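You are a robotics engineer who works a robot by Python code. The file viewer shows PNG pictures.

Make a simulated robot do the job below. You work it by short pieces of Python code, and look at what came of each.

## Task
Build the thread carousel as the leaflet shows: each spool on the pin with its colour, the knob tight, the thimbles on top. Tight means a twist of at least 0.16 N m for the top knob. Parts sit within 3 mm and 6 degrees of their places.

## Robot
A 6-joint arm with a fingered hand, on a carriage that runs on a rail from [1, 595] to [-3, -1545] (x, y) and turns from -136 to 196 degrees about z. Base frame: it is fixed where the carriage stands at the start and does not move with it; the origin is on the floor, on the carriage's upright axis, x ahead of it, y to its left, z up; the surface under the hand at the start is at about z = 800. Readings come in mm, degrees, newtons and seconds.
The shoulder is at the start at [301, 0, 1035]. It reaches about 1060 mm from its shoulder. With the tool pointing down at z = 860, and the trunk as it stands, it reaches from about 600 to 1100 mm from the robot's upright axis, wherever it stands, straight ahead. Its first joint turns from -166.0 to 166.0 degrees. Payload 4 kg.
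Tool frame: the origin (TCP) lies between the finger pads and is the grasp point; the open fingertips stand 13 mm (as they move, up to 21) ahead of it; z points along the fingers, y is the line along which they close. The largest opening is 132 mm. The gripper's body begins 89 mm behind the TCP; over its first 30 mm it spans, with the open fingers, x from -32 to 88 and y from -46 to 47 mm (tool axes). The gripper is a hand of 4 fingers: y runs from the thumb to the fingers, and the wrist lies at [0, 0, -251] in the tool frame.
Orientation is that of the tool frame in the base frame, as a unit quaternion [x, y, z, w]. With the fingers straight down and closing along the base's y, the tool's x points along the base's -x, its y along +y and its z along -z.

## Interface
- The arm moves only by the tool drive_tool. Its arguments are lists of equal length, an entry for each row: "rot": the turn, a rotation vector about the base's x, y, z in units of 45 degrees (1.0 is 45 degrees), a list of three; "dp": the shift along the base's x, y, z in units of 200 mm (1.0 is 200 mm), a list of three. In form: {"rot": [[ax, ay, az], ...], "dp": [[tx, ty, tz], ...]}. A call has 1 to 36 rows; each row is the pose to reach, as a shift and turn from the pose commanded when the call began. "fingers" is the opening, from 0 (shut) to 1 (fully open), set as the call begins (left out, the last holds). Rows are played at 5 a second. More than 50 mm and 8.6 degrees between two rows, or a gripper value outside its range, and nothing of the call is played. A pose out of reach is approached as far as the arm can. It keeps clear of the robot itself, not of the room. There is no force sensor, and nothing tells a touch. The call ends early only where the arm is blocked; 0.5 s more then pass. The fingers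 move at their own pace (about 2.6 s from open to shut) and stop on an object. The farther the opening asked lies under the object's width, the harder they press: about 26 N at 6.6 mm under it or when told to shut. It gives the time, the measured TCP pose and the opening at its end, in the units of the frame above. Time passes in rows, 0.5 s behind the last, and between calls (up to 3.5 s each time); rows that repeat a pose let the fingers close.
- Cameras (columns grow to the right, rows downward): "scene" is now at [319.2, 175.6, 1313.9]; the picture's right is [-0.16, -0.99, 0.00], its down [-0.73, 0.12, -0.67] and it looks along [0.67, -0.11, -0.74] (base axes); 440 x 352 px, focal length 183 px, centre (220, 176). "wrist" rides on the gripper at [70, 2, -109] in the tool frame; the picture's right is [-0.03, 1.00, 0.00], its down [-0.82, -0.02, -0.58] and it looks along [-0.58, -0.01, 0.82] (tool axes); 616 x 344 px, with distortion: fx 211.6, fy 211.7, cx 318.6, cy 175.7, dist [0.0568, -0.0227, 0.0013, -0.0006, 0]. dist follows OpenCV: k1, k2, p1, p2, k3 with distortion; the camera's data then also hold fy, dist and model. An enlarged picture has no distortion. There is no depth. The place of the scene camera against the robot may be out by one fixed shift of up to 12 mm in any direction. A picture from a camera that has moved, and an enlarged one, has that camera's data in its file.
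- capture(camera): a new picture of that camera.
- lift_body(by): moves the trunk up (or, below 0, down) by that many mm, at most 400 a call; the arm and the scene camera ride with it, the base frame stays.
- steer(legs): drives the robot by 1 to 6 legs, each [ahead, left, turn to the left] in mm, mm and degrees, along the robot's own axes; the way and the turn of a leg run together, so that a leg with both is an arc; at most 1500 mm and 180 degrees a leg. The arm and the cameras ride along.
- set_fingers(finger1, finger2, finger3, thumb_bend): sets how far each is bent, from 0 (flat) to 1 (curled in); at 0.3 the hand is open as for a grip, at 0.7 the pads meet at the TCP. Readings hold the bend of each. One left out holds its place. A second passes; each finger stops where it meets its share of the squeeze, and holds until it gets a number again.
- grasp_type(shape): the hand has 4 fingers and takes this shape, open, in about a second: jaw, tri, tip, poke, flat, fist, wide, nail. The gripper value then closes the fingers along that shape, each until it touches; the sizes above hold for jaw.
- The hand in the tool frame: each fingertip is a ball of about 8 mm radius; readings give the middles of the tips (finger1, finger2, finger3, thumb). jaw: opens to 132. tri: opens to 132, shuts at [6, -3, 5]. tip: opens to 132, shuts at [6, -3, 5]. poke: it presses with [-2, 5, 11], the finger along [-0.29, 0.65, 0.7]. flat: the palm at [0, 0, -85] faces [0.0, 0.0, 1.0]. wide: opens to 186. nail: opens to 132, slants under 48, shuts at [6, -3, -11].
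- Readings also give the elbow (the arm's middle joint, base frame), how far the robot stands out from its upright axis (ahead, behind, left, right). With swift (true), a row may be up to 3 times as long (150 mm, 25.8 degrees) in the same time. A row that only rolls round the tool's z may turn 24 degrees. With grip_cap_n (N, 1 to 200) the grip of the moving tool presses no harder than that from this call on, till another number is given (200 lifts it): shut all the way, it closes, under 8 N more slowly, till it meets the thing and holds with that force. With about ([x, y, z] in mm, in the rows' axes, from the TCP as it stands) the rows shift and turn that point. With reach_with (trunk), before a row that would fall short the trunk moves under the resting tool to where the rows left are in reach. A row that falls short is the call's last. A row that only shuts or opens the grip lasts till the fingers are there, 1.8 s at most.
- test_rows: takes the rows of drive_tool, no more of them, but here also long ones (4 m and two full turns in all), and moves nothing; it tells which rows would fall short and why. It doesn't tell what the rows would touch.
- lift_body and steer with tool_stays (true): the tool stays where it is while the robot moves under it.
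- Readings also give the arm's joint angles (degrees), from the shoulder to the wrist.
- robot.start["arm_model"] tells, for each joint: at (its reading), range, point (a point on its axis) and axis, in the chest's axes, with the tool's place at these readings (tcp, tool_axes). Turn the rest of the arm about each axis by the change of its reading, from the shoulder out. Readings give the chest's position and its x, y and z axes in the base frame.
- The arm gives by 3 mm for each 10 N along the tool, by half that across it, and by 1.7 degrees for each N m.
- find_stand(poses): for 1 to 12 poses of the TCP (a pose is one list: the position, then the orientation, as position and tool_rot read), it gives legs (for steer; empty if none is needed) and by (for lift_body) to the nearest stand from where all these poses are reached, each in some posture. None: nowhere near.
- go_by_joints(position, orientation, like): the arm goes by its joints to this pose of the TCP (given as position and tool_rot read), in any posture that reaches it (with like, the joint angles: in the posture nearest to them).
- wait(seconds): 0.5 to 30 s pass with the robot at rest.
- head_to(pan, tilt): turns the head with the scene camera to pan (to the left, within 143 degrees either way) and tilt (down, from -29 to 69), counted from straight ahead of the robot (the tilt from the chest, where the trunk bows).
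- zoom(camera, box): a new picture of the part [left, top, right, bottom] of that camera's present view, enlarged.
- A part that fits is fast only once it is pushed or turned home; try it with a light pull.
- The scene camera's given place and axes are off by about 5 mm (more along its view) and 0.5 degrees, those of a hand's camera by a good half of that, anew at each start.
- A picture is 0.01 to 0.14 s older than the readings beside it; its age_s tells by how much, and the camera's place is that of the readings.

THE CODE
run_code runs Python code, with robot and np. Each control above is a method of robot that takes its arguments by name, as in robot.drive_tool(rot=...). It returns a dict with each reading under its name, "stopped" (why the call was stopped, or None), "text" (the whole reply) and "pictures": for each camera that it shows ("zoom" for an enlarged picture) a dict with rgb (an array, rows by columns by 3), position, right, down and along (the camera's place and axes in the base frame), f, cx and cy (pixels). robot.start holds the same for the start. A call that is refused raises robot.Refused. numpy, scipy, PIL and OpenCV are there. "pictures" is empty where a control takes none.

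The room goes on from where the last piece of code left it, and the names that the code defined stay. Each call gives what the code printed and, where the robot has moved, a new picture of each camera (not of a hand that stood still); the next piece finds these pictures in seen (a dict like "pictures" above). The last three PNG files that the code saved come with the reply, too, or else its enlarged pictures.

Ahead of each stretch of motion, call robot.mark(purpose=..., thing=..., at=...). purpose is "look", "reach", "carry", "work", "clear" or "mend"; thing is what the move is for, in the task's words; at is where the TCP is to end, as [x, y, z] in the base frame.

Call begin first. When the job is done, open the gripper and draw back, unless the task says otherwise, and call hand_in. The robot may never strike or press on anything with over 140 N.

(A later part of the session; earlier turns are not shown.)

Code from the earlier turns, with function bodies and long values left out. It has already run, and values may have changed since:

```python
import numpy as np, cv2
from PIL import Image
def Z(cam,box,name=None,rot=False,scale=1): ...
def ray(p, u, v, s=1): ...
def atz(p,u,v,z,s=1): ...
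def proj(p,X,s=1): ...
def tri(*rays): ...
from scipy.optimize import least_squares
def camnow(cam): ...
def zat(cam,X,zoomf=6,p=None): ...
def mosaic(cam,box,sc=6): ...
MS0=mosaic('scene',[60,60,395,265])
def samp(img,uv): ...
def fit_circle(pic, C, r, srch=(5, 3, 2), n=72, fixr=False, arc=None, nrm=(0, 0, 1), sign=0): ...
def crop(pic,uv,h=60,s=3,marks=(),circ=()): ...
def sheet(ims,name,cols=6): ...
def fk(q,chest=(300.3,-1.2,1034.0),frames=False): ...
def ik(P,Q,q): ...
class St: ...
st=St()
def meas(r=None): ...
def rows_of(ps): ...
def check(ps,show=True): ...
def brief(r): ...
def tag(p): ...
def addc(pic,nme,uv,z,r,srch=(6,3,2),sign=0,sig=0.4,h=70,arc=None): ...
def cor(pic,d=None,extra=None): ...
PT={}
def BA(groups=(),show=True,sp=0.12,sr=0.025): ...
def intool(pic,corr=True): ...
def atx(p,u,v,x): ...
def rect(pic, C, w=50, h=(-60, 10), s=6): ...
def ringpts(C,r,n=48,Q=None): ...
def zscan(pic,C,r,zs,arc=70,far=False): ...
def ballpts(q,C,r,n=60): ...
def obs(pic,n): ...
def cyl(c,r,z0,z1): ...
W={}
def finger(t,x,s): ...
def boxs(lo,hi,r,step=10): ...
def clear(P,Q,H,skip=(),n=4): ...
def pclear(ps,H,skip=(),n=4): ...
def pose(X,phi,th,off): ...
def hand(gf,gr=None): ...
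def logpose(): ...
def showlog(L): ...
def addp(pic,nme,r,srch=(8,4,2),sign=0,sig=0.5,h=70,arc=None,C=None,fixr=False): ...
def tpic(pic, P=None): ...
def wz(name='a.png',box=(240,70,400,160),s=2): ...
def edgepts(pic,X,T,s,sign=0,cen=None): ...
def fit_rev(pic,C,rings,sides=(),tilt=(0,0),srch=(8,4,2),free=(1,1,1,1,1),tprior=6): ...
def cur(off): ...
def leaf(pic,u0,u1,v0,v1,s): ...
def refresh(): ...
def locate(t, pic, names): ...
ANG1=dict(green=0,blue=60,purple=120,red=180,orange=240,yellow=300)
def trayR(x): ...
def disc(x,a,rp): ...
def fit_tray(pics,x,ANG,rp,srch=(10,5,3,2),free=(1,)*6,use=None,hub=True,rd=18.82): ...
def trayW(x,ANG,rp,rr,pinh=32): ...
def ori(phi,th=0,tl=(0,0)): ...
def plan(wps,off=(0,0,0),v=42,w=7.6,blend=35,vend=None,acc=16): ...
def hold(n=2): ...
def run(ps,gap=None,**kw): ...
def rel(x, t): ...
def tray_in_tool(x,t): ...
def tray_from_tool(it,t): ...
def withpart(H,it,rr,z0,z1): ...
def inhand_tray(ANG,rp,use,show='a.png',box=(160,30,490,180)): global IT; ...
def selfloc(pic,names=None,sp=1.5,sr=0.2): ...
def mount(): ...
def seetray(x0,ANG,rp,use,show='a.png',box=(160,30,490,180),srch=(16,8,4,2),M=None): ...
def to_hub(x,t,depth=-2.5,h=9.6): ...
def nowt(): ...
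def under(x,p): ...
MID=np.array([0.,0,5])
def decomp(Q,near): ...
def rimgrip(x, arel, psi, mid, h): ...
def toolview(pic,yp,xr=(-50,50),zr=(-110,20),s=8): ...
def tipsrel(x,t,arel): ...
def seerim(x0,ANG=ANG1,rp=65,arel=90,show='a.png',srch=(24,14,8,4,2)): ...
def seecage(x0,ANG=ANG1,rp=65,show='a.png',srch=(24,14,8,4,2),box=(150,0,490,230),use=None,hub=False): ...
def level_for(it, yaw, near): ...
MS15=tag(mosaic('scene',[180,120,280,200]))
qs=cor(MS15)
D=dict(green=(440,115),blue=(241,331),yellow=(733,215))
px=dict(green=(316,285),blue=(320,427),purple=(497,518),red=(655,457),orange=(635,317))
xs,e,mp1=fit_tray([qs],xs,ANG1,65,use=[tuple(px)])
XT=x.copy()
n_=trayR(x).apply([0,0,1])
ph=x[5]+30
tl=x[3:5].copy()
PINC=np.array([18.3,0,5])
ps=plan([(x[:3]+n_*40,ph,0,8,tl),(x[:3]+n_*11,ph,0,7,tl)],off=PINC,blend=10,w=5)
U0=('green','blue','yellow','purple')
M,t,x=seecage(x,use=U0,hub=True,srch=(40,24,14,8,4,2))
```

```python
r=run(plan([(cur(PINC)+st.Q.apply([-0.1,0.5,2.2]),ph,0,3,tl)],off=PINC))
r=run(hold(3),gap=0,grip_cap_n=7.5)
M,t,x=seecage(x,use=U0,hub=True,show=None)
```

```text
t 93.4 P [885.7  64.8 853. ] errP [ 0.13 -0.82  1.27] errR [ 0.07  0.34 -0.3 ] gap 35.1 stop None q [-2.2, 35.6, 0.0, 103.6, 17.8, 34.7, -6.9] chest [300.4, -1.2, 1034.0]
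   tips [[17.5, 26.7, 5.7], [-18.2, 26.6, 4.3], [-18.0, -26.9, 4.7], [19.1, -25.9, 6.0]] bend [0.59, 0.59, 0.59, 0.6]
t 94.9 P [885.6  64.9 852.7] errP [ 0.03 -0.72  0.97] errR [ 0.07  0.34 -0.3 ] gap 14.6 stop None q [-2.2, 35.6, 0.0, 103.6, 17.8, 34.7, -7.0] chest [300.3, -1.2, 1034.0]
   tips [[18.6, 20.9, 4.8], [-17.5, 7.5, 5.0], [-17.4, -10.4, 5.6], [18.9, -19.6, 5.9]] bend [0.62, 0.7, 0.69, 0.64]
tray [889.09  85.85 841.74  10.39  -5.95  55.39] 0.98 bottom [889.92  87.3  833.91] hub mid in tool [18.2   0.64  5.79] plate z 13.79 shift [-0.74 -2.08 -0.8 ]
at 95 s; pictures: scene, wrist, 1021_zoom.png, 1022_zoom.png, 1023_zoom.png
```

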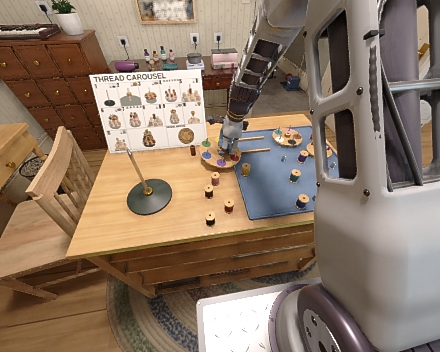

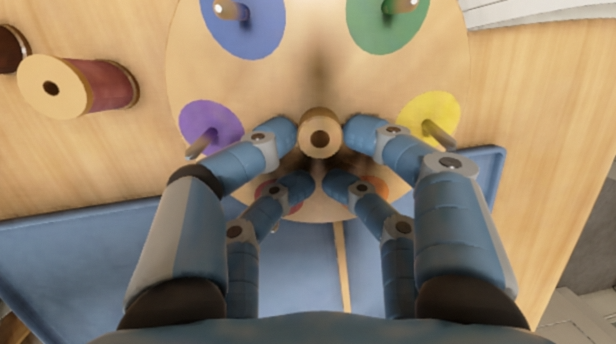

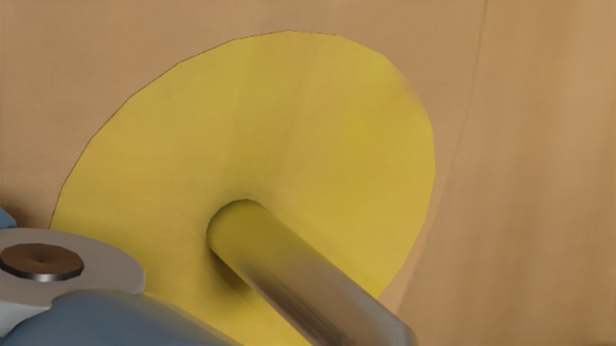

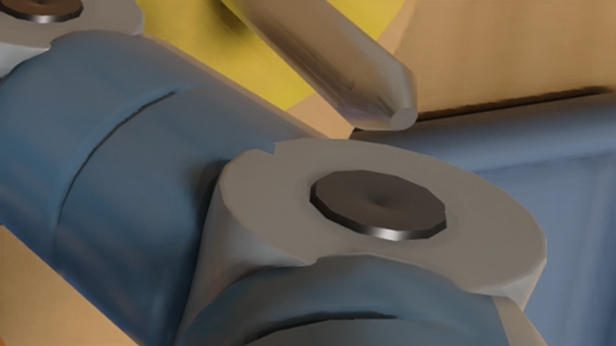

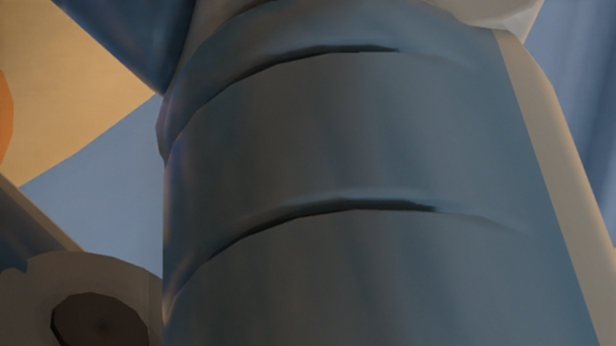

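```python
r=run(hold(4),grip_cap_n=20)
M,t,x=seecage(x,use=U0,hub=True)
```

```text
t 96.2 P [885.7  64.6 853.1] errP [ 0.13 -1.02  1.37] errR [ 0.07  0.34 -0.3 ] gap 1.3 stop None q [-2.2, 35.6, 0.0, 103.6, 17.8, 34.7, -6.9] chest [300.3, -1.2, 1034.0]
   tips [[18.4, 8.3, 3.7], [-18.0, 5.8, 5.1], [-17.4, -5.6, 4.4], [18.0, -9.5, 5.0]] bend [0.7, 0.71, 0.71, 0.69]
tray [889.91  87.05 839.63  15.57  -6.21  54.44] 0.89 bottom [890.77  89.2  831.97] hub mid in tool [18.32  1.13  8.2 ] plate z 16.16 shift [-0.76 -1.85 -1.11]
at 96 s; pictures: scene, wrist, a.png
```

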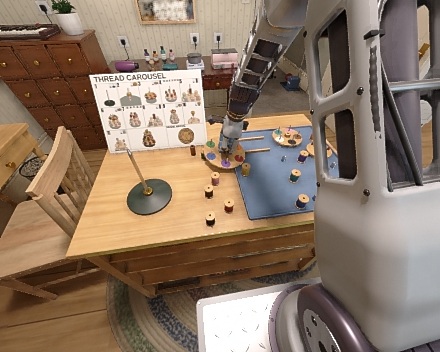

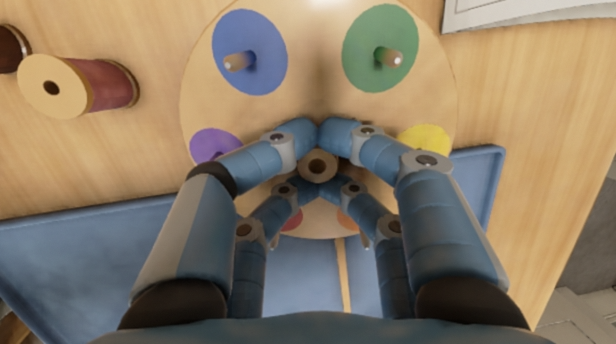

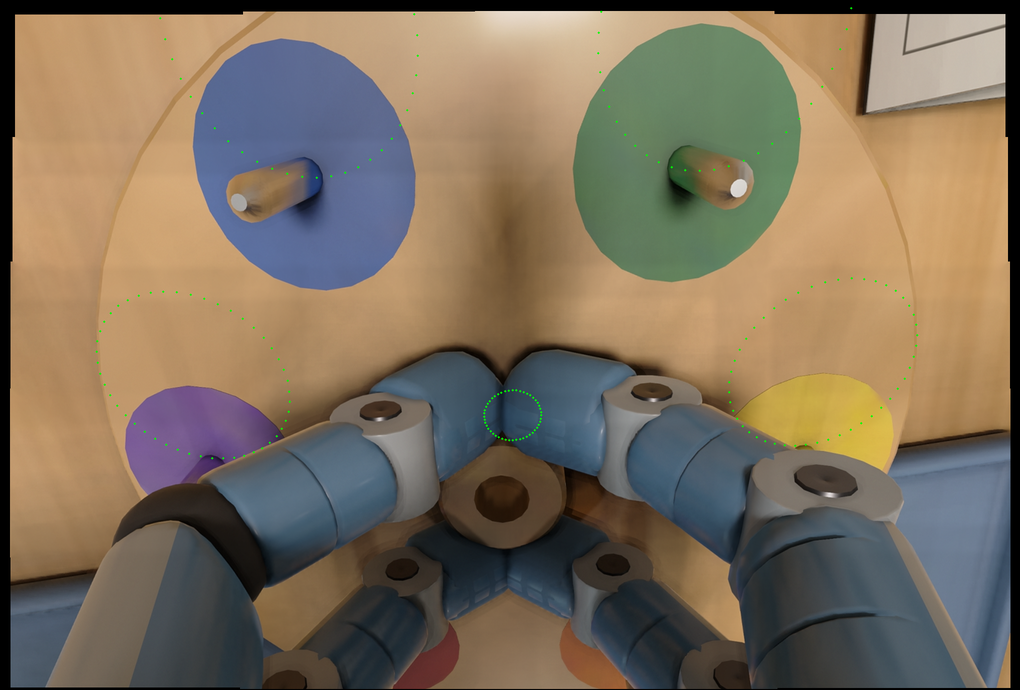

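```python
r=robot.wait(seconds=1.0); st.r=r; brief(r)
M=tag(mosaic('wrist',[150,0,490,230])); t=tpic(M)
D=dict(green=(686,158),blue=(306,172),yellow=(804,455),purple=(212,466))
x=least_squares(lambda x:np.r_[np.concatenate([proj(t,disc(x,ANG1[n],65))[0]-np.array(uv)*2 for n,uv in D.items()]),(x[3:]-[10,-6,55])*0.5],[886,68,838,10,-6,55]).x; print(x.round(1))
M,t,x=seecage(x,use=U0,hub=True)
MS16=tag(mosaic('scene',[180,120,280,200])); qs=cor(MS16)
Image.fromarray(MS16['rgb']).resize((1200,960),Image.LANCZOS).save('b.png')
rim=ringpts(x[:3]-6*trayR(x).apply([0,0,1]),85.4,24,trayR(x)); print(rim.round()[8:20]); print('under at stick',under(x,(898,7)),under(x,(898,-12)))
```

```text
t 97.2 P [885.6  64.8 852.8] errP [ 0.03 -0.82  1.07] errR [ 0.07  0.35 -0.38] gap 0.0 stop None q [-2.2, 35.6, 0.0, 103.6, 17.8, 34.7, -6.9] chest [300.3, -1.2, 1034.0]
   tips [[18.3, 2.6, 2.8], [-17.7, 2.1, 4.2], [-17.8, -4.1, 5.3], [18.2, -3.8, 4.5]] bend [0.73, 0.72, 0.72, 0.72]
[886.4  69.2 839.9   7.9  -7.6  54.9]
tray [886.59  68.07 839.35   8.98  -7.91  54.96] 0.87 bottom [887.68  69.32 831.52] hub mid in tool [ 0.32 -0.66  4.65] plate z 12.65 shift [-0.71 -2.04 -0.82]
[[803.  77. 823.]
 [804.  55. 820.]
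 [811.  34. 817.]
 [823.  16. 816.]
 [840.   0. 816.]
 [859. -10. 817.]
 [881. -15. 819.]
 [903. -14. 822.]
 [924.  -8. 826.]
 [942.   4. 831.]
 [957.  20. 835.]
 [967.  39. 840.]]
under at stick 825.0977745960041 822.0749021884483
at 97 s; pictures: scene, wrist, a.png, b.png
```

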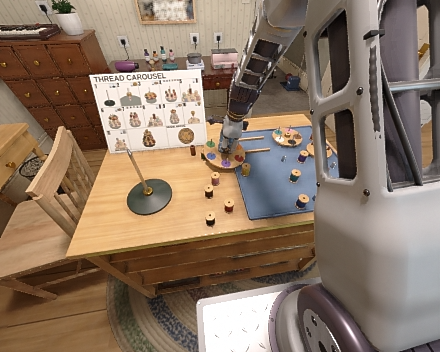

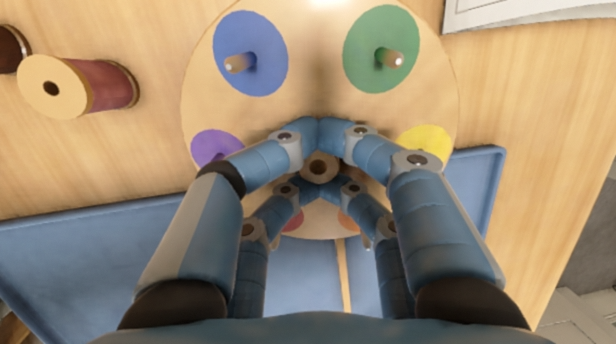

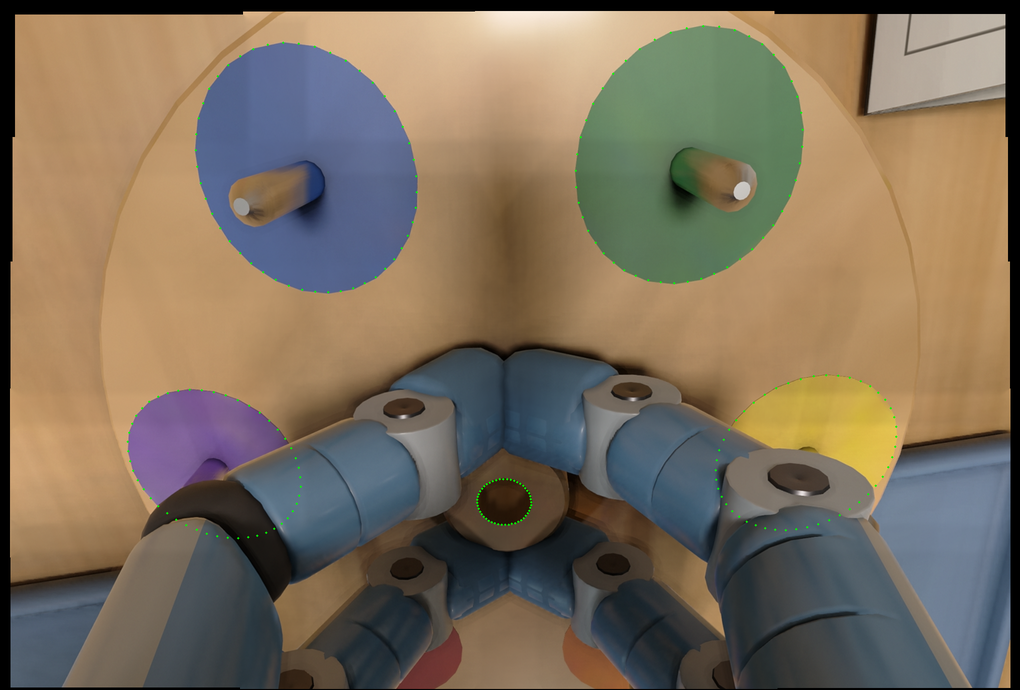

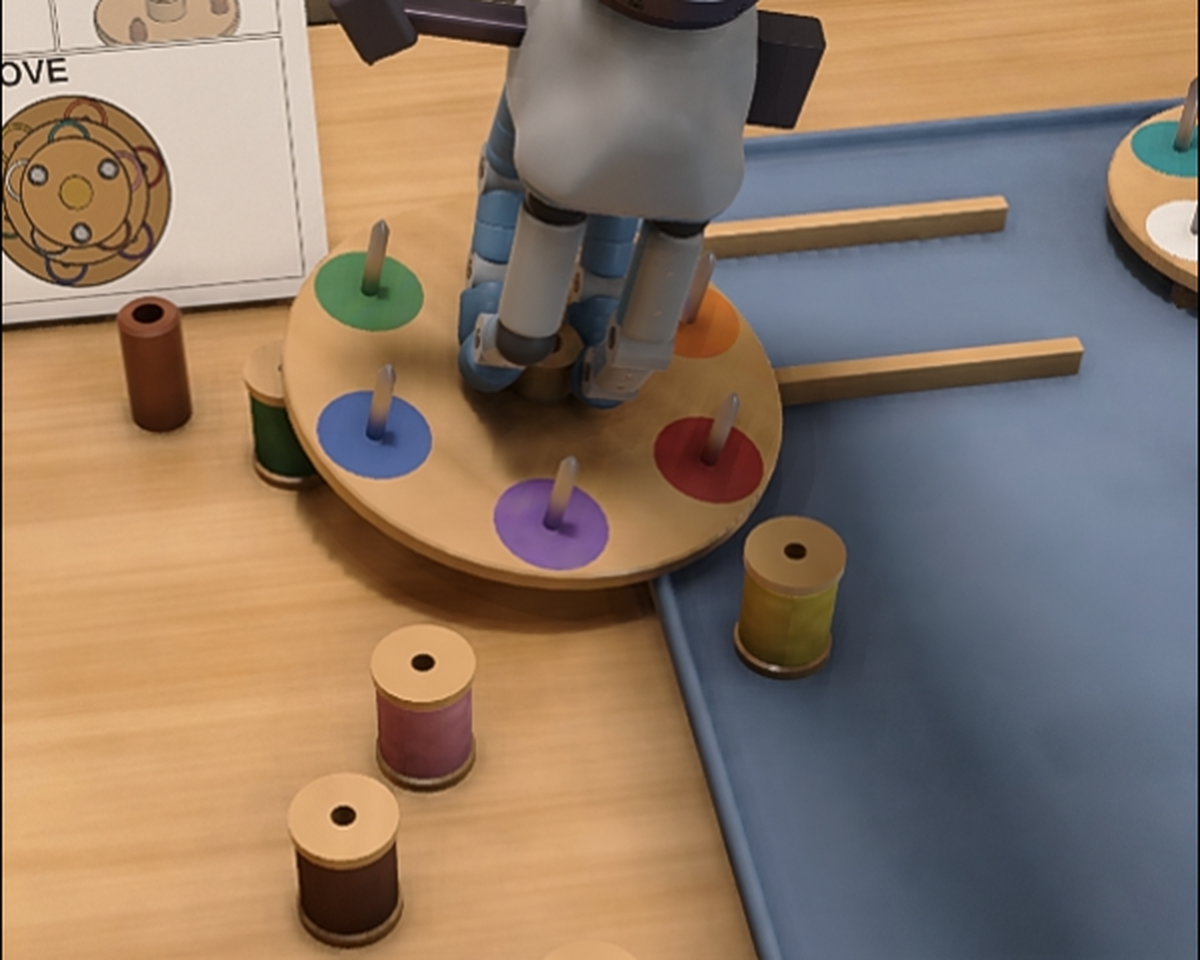

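```python
IT=tray_in_tool(x,t)
r=run(plan([(cur(MID)+[0,0,10],ph,0,4,tl)],off=MID))
M,t,x=seecage(tray_from_tool(IT,nowt()),use=U0,hub=True,show=None,srch=(40,24,14,8,4,2))
r=robot.wait(seconds=2.0); st.r=r; brief(r)
M,t,x=seecage(x,use=U0,hub=True)
```

```text
t 98.2 P [886.6  65.9 862.4] errP [1.03 0.28 0.67] errR [ 0.07  0.34 -0.3 ] gap 0.0 stop None q [-2.1, 34.7, 0.0, 103.4, 17.3, 35.8, -6.4] chest [300.4, -1.2, 1034.0]
   tips [[17.8, 2.4, 2.9], [-17.7, 2.1, 4.2], [-17.8, -4.1, 5.3], [18.2, -3.8, 4.5]] bend [0.73, 0.72, 0.72, 0.72]
tray [886.5   68.11 848.94   8.87  -7.91  56.05] 0.85 bottom [887.59  69.34 841.11] hub mid in tool [ 0.3  -0.81  5.05] plate z 13.04 shift [-0.52 -0.11  0.27]
t 100.2 P [886.6  65.9 862.4] errP [1.03 0.28 0.67] errR [ 0.07  0.34 -0.3 ] gap 0.0 stop None q [-2.1, 34.7, 0.0, 103.4, 17.3, 35.8, -6.4] chest [300.4, -1.2, 1034.0]
   tips [[18.8, 2.4, 2.1], [-17.6, 1.7, 4.0], [-17.8, -4.1, 5.3], [19.5, -4.9, 3.8]] bend [0.73, 0.72, 0.72, 0.72]
tray [886.24  68.07 848.9    9.05  -7.67  56.49] 0.84 bottom [887.3   69.32 841.07] hub mid in tool [ 0.2  -1.03  5.05] plate z 13.05 shift [-0.5  -0.11  0.27]
at 100 s; pictures: scene, wrist, a.png
```

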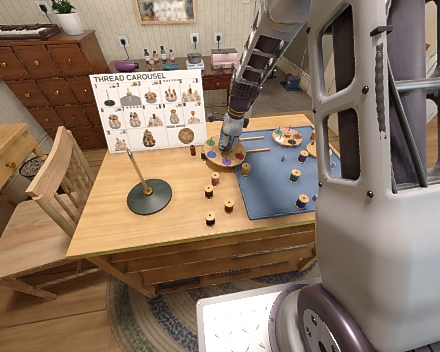

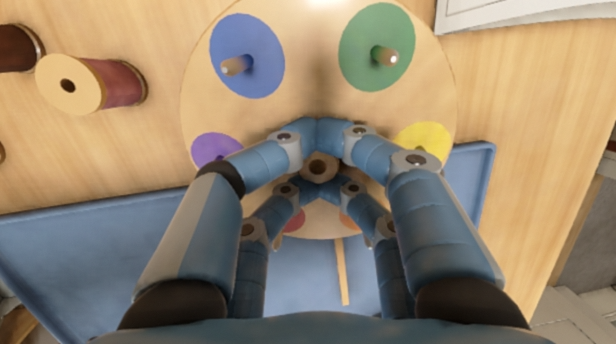

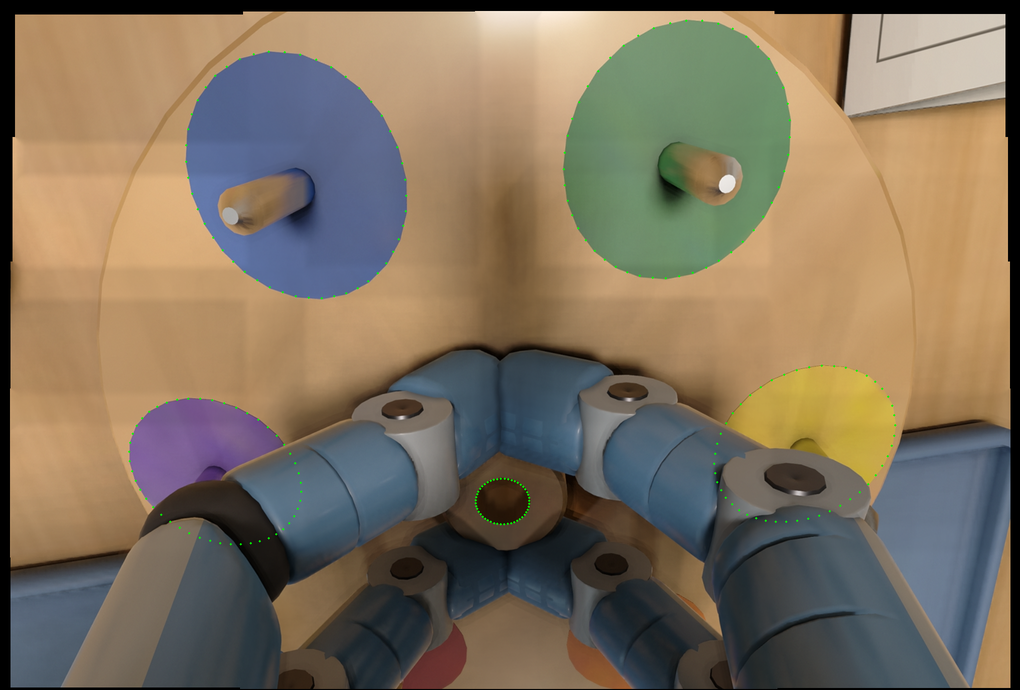

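```python
IT=tray_in_tool(x,t); OFF=IT[0]+IT[1].apply([0,0,-8])
ph,tl=level_for(IT,x[5],st.phi); print(ph,tl)
robot.mark(purpose='carry',thing='big tray',at=[732,359,935])
X=cur(OFF)
r=run(plan([(X+[0,0,18],ph,0,12,tl)],off=OFF,w=5))
M,t,x=seecage(tray_from_tool(IT,nowt()),use=U0,hub=True,srch=(40,24,14,8,4,2))
```

```text
84.7320154652546 [1.21171467 0.64617021]
t 101.5 P [888.8  69.2 880.8] errP [0.38 0.27 0.69] errR [-0.04  0.11 -0.16] gap 0.0 stop None q [-6.2, 36.7, 0.0, 94.7, 1.6, 49.1, 10.5] chest [300.4, -1.2, 1034.0]
   tips [[18.8, 2.4, 2.1], [-17.7, 2.6, 4.1], [-17.8, -4.1, 5.3], [19.5, -4.9, 3.8]] bend [0.73, 0.72, 0.72, 0.72]
tray [ 8.8759e+02  6.9410e+01  8.6700e+02  1.7000e-01 -1.0900e+00  5.6350e+01] 0.93 bottom [887.74  69.43 859.01] hub mid in tool [ 0.25 -0.95  5.12] plate z 13.12 shift [-0.39 -1.53  0.69]
at 102 s; pictures: scene, wrist, a.png
```

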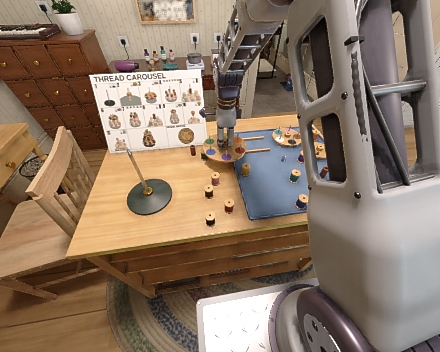

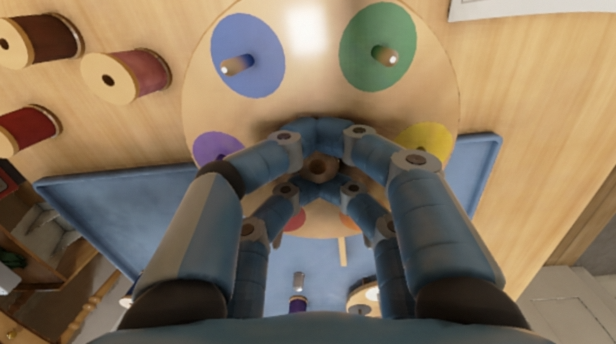

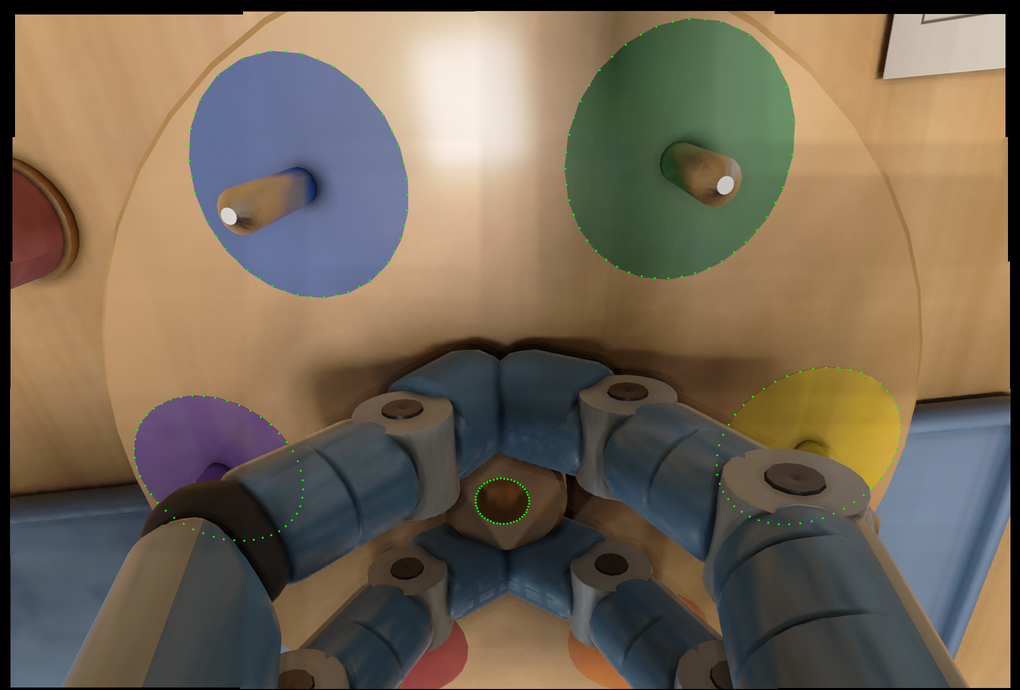

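```python
ROD=PT['rodtip'][:2].copy(); ZTIP=PT['rodtip'][2]; print(ROD,ZTIP)
for k in('hub1','hub1plate'): W.pop(k,None)
IT=tray_in_tool(x,t); OFF=IT[0]+IT[1].apply([0,0,-8])
ph,tl=level_for(IT,105.4,st.phi+49); X=cur(OFF); print(ph,tl)
ps=plan([(X+[-8,15,35],st.phi+3,0,None,st.tl),((795,245,1035),ph-12,0,None,tl),((*ROD,1038),ph,0,None,tl),((*ROD,ZTIP+8),ph,0,7,tl)],off=OFF,blend=40,v=30,w=6,acc=7); check(ps); print(pclear(ps[1:],withpart(hand(0),IT,85.4,-6,0),(),4))
r=run(ps)
M,t,x=seecage(tray_from_tool(IT,nowt()),use=U0,hub=True,srch=(24,14,8,4,2))
MS17=tag(mosaic('scene',[70,80,190,190])); qs=cor(MS17)
xs,e,mp1=fit_tray([qs],x,ANG1,65,use=[('blue','purple','red','green','orange')],hub=False); print(xs.round(2),e,'bottom',(xs[:3]+trayR(xs).apply([0,0,-8])).round(2))
Image.fromarray(crop(MS17,(360,330),330,1.5,mp1)).save('b.png')
```

```text
[732.27781562 359.1366756 ] 1012.7357236053878
133.60472767934726 [-0.69196187  1.97416172]
19 rows; end q [-39.  24.  89.   1.  69.  -4.] margins [125.  82.  52. 162.  44. 162.] max step 2.9
[(12.8, 'part', 'rod', 17), (21.3, 'th', 'rod', 17), (21.6, 'f1', 'rod', 17), (21.8, 'f3', 'rod', 17)]
t 105.7 P [ 734.6  361.6 1044. ] errP [1.28 1.93 2.18] errR [-0.    0.19 -0.02] gap 0.0 stop None q [-39.4, 24.4, 0.0, 88.6, 1.0, 69.2, -4.6] chest [300.3, -1.2, 1034.0]
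   tips [[18.8, 2.4, 2.1], [-17.7, 2.6, 4.1], [-17.8, -4.1, 5.3], [19.5, -4.9, 3.8]] bend [0.73, 0.72, 0.72, 0.72]
tray [ 7.32310e+02  3.59320e+02  1.02863e+03  6.00000e-01 -0.00000e+00
  1.05340e+02] 0.78 bottom [ 732.31  359.4  1020.63] hub mid in tool [ 0.27 -0.83  5.23] plate z 13.23 shift [-0.68 -1.07 -1.05]
[7.33610e+02 3.61040e+02 1.02909e+03 5.30000e-01 2.00000e-02 1.05340e+02] 0.18 bottom [ 733.6   361.12 1021.09]
at 106 s; pictures: scene, wrist, a.png, b.png
```

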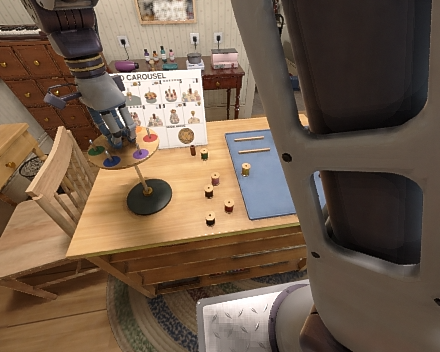

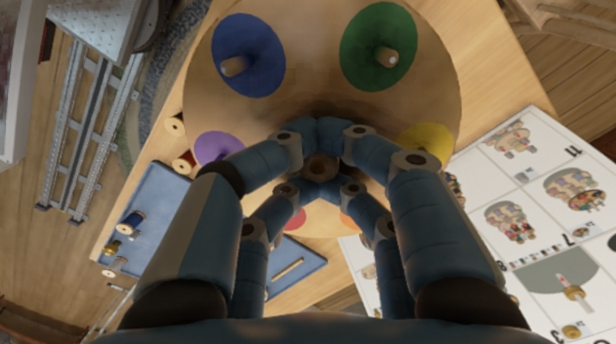

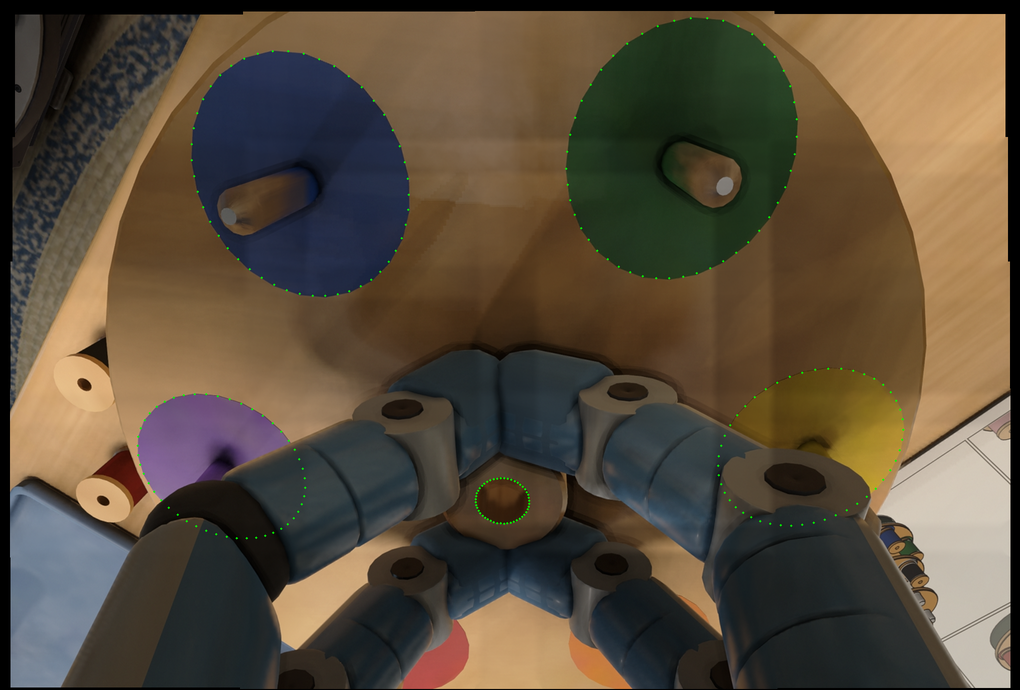

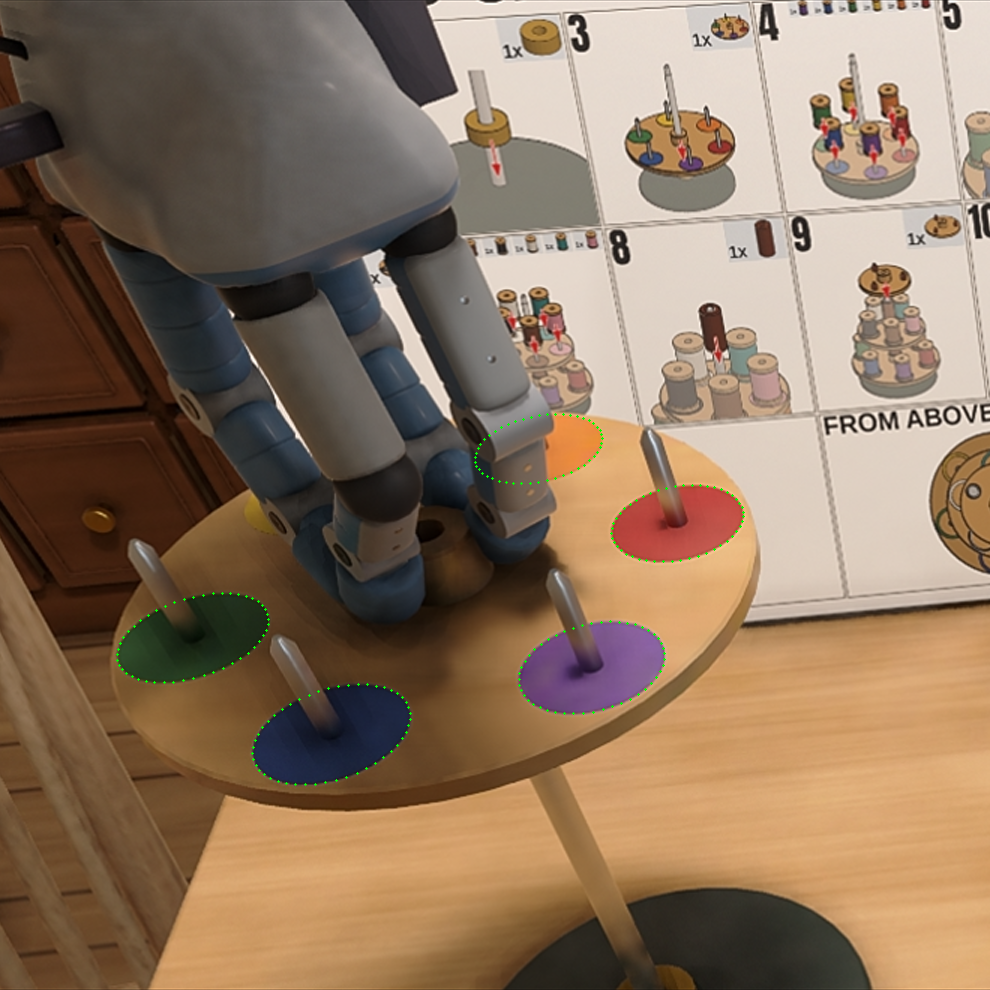

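```python
IT=tray_in_tool(x,t); OFF=IT[0]+IT[1].apply([0,0,-8])
tl=st.tl-np.array([0.55,0]); X=cur(OFF)+[-1.1,-1.8,0]
r=run(plan([(X+[0,0,-3],ph,0,3,tl),(X+[0,0,-36],ph,0,5,tl)],off=OFF,blend=1.5))
M,t,x=seecage(tray_from_tool(IT,nowt()),use=U0,hub=False,srch=(24,14,8,4,2))
MS17=tag(mosaic('scene',[80,100,190,220])); qs=cor(MS17)
xs,e,mp1=fit_tray([qs],x,ANG1,65,use=[('blue','purple','red','green')],hub=False); print(xs.round(2),e,'bottom',(xs[:3]+trayR(xs).apply([0,0,-8])).round(2))
def basepos(q): return fit_circle(q,[*ROD,808.5],75.6,srch=(6,3,2),arc=(-70,110))[:3]
print(basepos(qs),basepos(cor(MS0)))
```

```text
t 107.8 P [ 733.3  357.8 1005.4] errP [ 1.08 -0.27 -0.42] errR [ 0.05 -0.09 -0.02] gap 0.0 stop None q [-39.5, 25.8, 0.0, 92.3, 0.3, 64.1, -4.2] chest [300.4, -1.1, 1034.0]
   tips [[18.8, 2.4, 2.1], [-17.7, 2.6, 4.1], [-17.8, -4.1, 5.3], [19.5, -4.9, 3.8]] bend [0.73, 0.72, 0.72, 0.71]
tray [731.89 358.34 992.6    3.46  -3.   105.63] 0.96 bottom [732.31 358.82 984.62] hub mid in tool [ 0.32 -0.48  5.27] plate z 13.21 shift [-0.15 -0.52  0.07]
[733.12 358.71 992.44   3.44  -3.05 105.57] 0.15 bottom [733.55 359.19 984.46]
(array([734.54465493, 359.3336569 , 808.5       ]), np.float64(75.31759963256266), 0.13582669727963542) (array([734.31882691, 359.55177207, 808.5       ]), np.float64(75.66601944531456), 0.11279826834289251)
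at 108 s; pictures: scene, wrist, a.png
```

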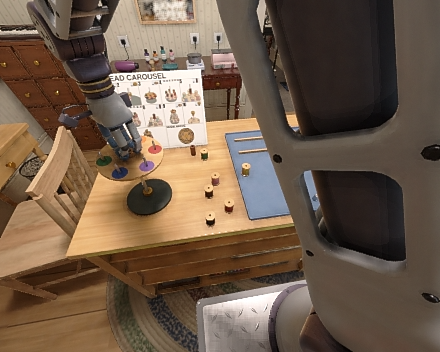

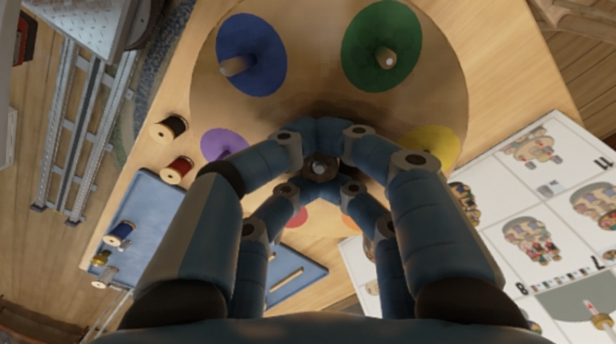

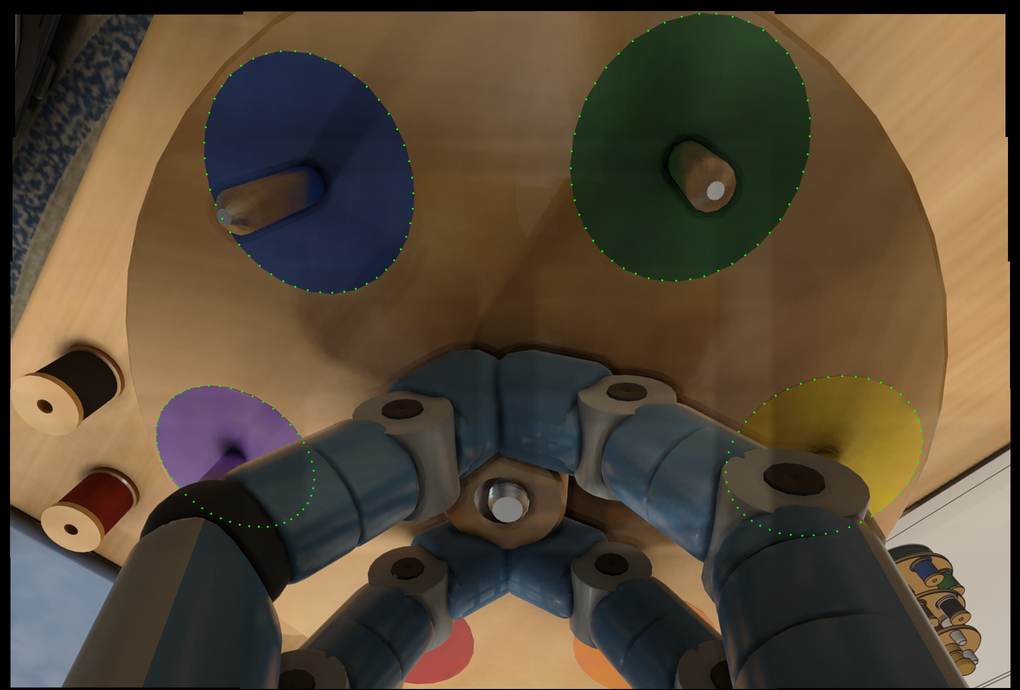

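```python
import inspect
from PIL import Image
a=robot.capture(camera='scene'); b=robot.capture(camera='wrist')
A=a['pictures']['scene']['rgb']; B=b['pictures']['wrist']['rgb']
Image.fromarray(A).resize((1100,880),Image.LANCZOS).save('a.png'); Image.fromarray(B).resize((1232,688),Image.LANCZOS).save('b.png')
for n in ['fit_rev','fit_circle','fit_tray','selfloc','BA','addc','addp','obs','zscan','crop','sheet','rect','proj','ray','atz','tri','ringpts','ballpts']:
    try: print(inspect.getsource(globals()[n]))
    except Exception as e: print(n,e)
```

```text
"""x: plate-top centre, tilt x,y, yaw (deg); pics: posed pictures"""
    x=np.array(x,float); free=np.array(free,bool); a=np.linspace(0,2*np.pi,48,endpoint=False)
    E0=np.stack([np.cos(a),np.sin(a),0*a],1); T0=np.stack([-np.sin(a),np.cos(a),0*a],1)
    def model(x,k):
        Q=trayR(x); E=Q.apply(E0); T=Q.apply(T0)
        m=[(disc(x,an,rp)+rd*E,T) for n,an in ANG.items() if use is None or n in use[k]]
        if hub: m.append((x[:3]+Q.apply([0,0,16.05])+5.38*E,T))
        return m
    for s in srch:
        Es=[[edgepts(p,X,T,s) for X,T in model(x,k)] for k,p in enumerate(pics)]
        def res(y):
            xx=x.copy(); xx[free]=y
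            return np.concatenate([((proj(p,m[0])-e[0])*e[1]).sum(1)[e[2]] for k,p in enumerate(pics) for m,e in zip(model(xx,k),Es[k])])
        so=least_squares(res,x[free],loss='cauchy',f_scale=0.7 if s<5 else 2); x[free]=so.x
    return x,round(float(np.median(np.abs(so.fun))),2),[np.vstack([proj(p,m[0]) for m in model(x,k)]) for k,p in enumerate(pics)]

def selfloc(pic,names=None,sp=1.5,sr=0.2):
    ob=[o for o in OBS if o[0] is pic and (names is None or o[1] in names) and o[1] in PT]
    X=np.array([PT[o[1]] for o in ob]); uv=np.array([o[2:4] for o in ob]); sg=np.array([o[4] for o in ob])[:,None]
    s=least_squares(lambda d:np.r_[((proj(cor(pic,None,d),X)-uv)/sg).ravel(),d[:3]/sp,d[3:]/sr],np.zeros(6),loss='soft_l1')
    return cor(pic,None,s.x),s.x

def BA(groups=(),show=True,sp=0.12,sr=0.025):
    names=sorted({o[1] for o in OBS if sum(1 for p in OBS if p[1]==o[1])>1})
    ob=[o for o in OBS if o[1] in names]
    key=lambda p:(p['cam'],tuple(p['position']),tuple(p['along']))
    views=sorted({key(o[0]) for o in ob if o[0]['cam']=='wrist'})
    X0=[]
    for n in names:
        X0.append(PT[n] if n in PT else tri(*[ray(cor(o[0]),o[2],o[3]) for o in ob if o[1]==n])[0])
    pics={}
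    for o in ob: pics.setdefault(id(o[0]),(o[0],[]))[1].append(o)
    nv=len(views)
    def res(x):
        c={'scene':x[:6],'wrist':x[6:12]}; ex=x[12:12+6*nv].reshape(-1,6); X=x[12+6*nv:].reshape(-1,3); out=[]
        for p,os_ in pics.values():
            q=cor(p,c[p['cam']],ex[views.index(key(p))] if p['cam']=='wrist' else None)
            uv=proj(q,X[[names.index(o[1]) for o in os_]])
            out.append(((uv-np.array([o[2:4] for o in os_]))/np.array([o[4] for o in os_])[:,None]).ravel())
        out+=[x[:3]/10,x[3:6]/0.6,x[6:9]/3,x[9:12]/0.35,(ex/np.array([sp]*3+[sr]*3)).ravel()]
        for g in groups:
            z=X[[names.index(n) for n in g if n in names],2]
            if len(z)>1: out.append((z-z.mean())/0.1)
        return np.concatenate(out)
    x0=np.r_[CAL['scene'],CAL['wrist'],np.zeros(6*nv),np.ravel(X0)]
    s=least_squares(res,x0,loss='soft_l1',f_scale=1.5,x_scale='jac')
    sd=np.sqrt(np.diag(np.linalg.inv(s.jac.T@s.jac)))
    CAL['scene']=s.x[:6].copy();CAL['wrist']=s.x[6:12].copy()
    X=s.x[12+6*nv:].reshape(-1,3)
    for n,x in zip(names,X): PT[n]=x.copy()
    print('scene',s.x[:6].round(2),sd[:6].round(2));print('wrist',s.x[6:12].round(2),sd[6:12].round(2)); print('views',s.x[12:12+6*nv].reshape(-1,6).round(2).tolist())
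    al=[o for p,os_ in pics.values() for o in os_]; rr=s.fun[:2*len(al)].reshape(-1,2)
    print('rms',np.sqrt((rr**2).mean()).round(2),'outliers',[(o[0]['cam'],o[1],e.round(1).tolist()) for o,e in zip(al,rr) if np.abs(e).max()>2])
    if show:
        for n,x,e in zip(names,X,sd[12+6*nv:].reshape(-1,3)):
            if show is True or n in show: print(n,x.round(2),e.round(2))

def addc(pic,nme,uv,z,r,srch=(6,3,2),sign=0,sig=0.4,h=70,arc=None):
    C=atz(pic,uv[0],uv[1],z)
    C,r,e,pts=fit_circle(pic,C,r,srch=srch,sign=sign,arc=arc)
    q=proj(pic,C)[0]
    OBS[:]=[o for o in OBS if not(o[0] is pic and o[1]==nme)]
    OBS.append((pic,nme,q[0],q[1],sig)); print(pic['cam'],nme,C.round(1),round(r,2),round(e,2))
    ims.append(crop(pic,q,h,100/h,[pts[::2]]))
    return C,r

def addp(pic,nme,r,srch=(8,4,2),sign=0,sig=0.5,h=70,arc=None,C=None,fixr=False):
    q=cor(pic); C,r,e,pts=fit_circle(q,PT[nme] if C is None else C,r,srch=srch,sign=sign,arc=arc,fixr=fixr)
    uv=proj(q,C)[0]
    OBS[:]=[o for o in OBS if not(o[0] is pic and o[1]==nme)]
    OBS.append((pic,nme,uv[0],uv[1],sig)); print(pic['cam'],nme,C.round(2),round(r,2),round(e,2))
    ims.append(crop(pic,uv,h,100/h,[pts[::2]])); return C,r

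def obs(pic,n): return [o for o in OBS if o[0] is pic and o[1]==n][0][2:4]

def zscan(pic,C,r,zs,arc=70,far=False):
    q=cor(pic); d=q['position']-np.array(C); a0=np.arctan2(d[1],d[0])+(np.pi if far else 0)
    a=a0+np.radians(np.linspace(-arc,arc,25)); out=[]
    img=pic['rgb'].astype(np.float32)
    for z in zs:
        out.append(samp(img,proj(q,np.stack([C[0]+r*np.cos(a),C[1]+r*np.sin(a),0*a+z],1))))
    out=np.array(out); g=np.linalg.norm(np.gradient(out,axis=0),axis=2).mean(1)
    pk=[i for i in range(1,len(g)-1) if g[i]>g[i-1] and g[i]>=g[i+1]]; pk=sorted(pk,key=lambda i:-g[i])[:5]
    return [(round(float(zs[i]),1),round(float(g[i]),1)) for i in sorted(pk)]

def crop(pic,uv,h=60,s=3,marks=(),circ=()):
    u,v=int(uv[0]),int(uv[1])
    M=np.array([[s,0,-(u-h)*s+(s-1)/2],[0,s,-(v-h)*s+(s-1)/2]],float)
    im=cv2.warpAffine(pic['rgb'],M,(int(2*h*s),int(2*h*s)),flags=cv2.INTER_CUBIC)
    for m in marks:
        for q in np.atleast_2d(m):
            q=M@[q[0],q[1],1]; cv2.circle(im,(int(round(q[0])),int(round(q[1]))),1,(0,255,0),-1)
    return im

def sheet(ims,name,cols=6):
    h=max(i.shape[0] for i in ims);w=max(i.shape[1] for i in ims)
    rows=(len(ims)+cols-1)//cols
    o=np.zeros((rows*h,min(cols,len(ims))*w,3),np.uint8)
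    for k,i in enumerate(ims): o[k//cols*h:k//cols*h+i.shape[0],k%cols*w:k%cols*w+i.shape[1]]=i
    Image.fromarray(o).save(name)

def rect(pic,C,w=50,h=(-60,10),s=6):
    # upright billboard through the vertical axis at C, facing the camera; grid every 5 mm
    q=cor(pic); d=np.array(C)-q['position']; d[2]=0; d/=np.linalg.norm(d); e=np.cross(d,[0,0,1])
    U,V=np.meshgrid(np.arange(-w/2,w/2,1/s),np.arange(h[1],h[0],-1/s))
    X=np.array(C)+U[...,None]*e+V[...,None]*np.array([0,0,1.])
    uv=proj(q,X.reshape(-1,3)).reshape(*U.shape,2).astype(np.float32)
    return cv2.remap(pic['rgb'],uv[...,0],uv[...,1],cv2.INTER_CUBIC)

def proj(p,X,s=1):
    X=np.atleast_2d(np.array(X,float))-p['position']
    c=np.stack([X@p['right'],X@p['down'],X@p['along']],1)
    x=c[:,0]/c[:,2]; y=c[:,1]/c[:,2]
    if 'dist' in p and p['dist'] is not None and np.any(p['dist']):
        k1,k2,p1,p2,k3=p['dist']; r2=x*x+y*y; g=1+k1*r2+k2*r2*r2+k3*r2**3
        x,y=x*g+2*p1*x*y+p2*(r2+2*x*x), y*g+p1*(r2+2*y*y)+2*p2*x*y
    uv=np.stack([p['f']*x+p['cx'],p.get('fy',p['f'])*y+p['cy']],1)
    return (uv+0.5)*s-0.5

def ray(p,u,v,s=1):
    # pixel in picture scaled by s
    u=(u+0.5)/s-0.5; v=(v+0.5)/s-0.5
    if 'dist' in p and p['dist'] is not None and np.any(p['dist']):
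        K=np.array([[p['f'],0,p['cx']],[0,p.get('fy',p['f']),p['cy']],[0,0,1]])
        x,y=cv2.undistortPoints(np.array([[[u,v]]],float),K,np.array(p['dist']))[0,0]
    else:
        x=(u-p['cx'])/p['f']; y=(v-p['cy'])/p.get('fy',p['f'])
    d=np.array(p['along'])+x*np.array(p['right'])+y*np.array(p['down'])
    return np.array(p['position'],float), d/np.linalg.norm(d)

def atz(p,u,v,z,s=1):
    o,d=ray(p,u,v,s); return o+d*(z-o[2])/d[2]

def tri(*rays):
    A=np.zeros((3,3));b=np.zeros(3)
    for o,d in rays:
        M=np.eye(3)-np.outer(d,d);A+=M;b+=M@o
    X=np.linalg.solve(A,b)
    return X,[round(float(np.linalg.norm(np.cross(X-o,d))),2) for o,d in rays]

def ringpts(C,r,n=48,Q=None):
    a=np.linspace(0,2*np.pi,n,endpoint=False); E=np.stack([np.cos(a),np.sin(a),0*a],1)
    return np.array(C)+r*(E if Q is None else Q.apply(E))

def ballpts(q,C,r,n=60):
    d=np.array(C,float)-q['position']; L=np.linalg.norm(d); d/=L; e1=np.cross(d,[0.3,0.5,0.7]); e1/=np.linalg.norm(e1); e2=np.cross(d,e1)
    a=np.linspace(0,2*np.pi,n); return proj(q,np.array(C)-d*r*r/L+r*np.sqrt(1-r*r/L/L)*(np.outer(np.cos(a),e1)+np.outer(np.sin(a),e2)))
at 108 s; pictures: a.png, b.png
```

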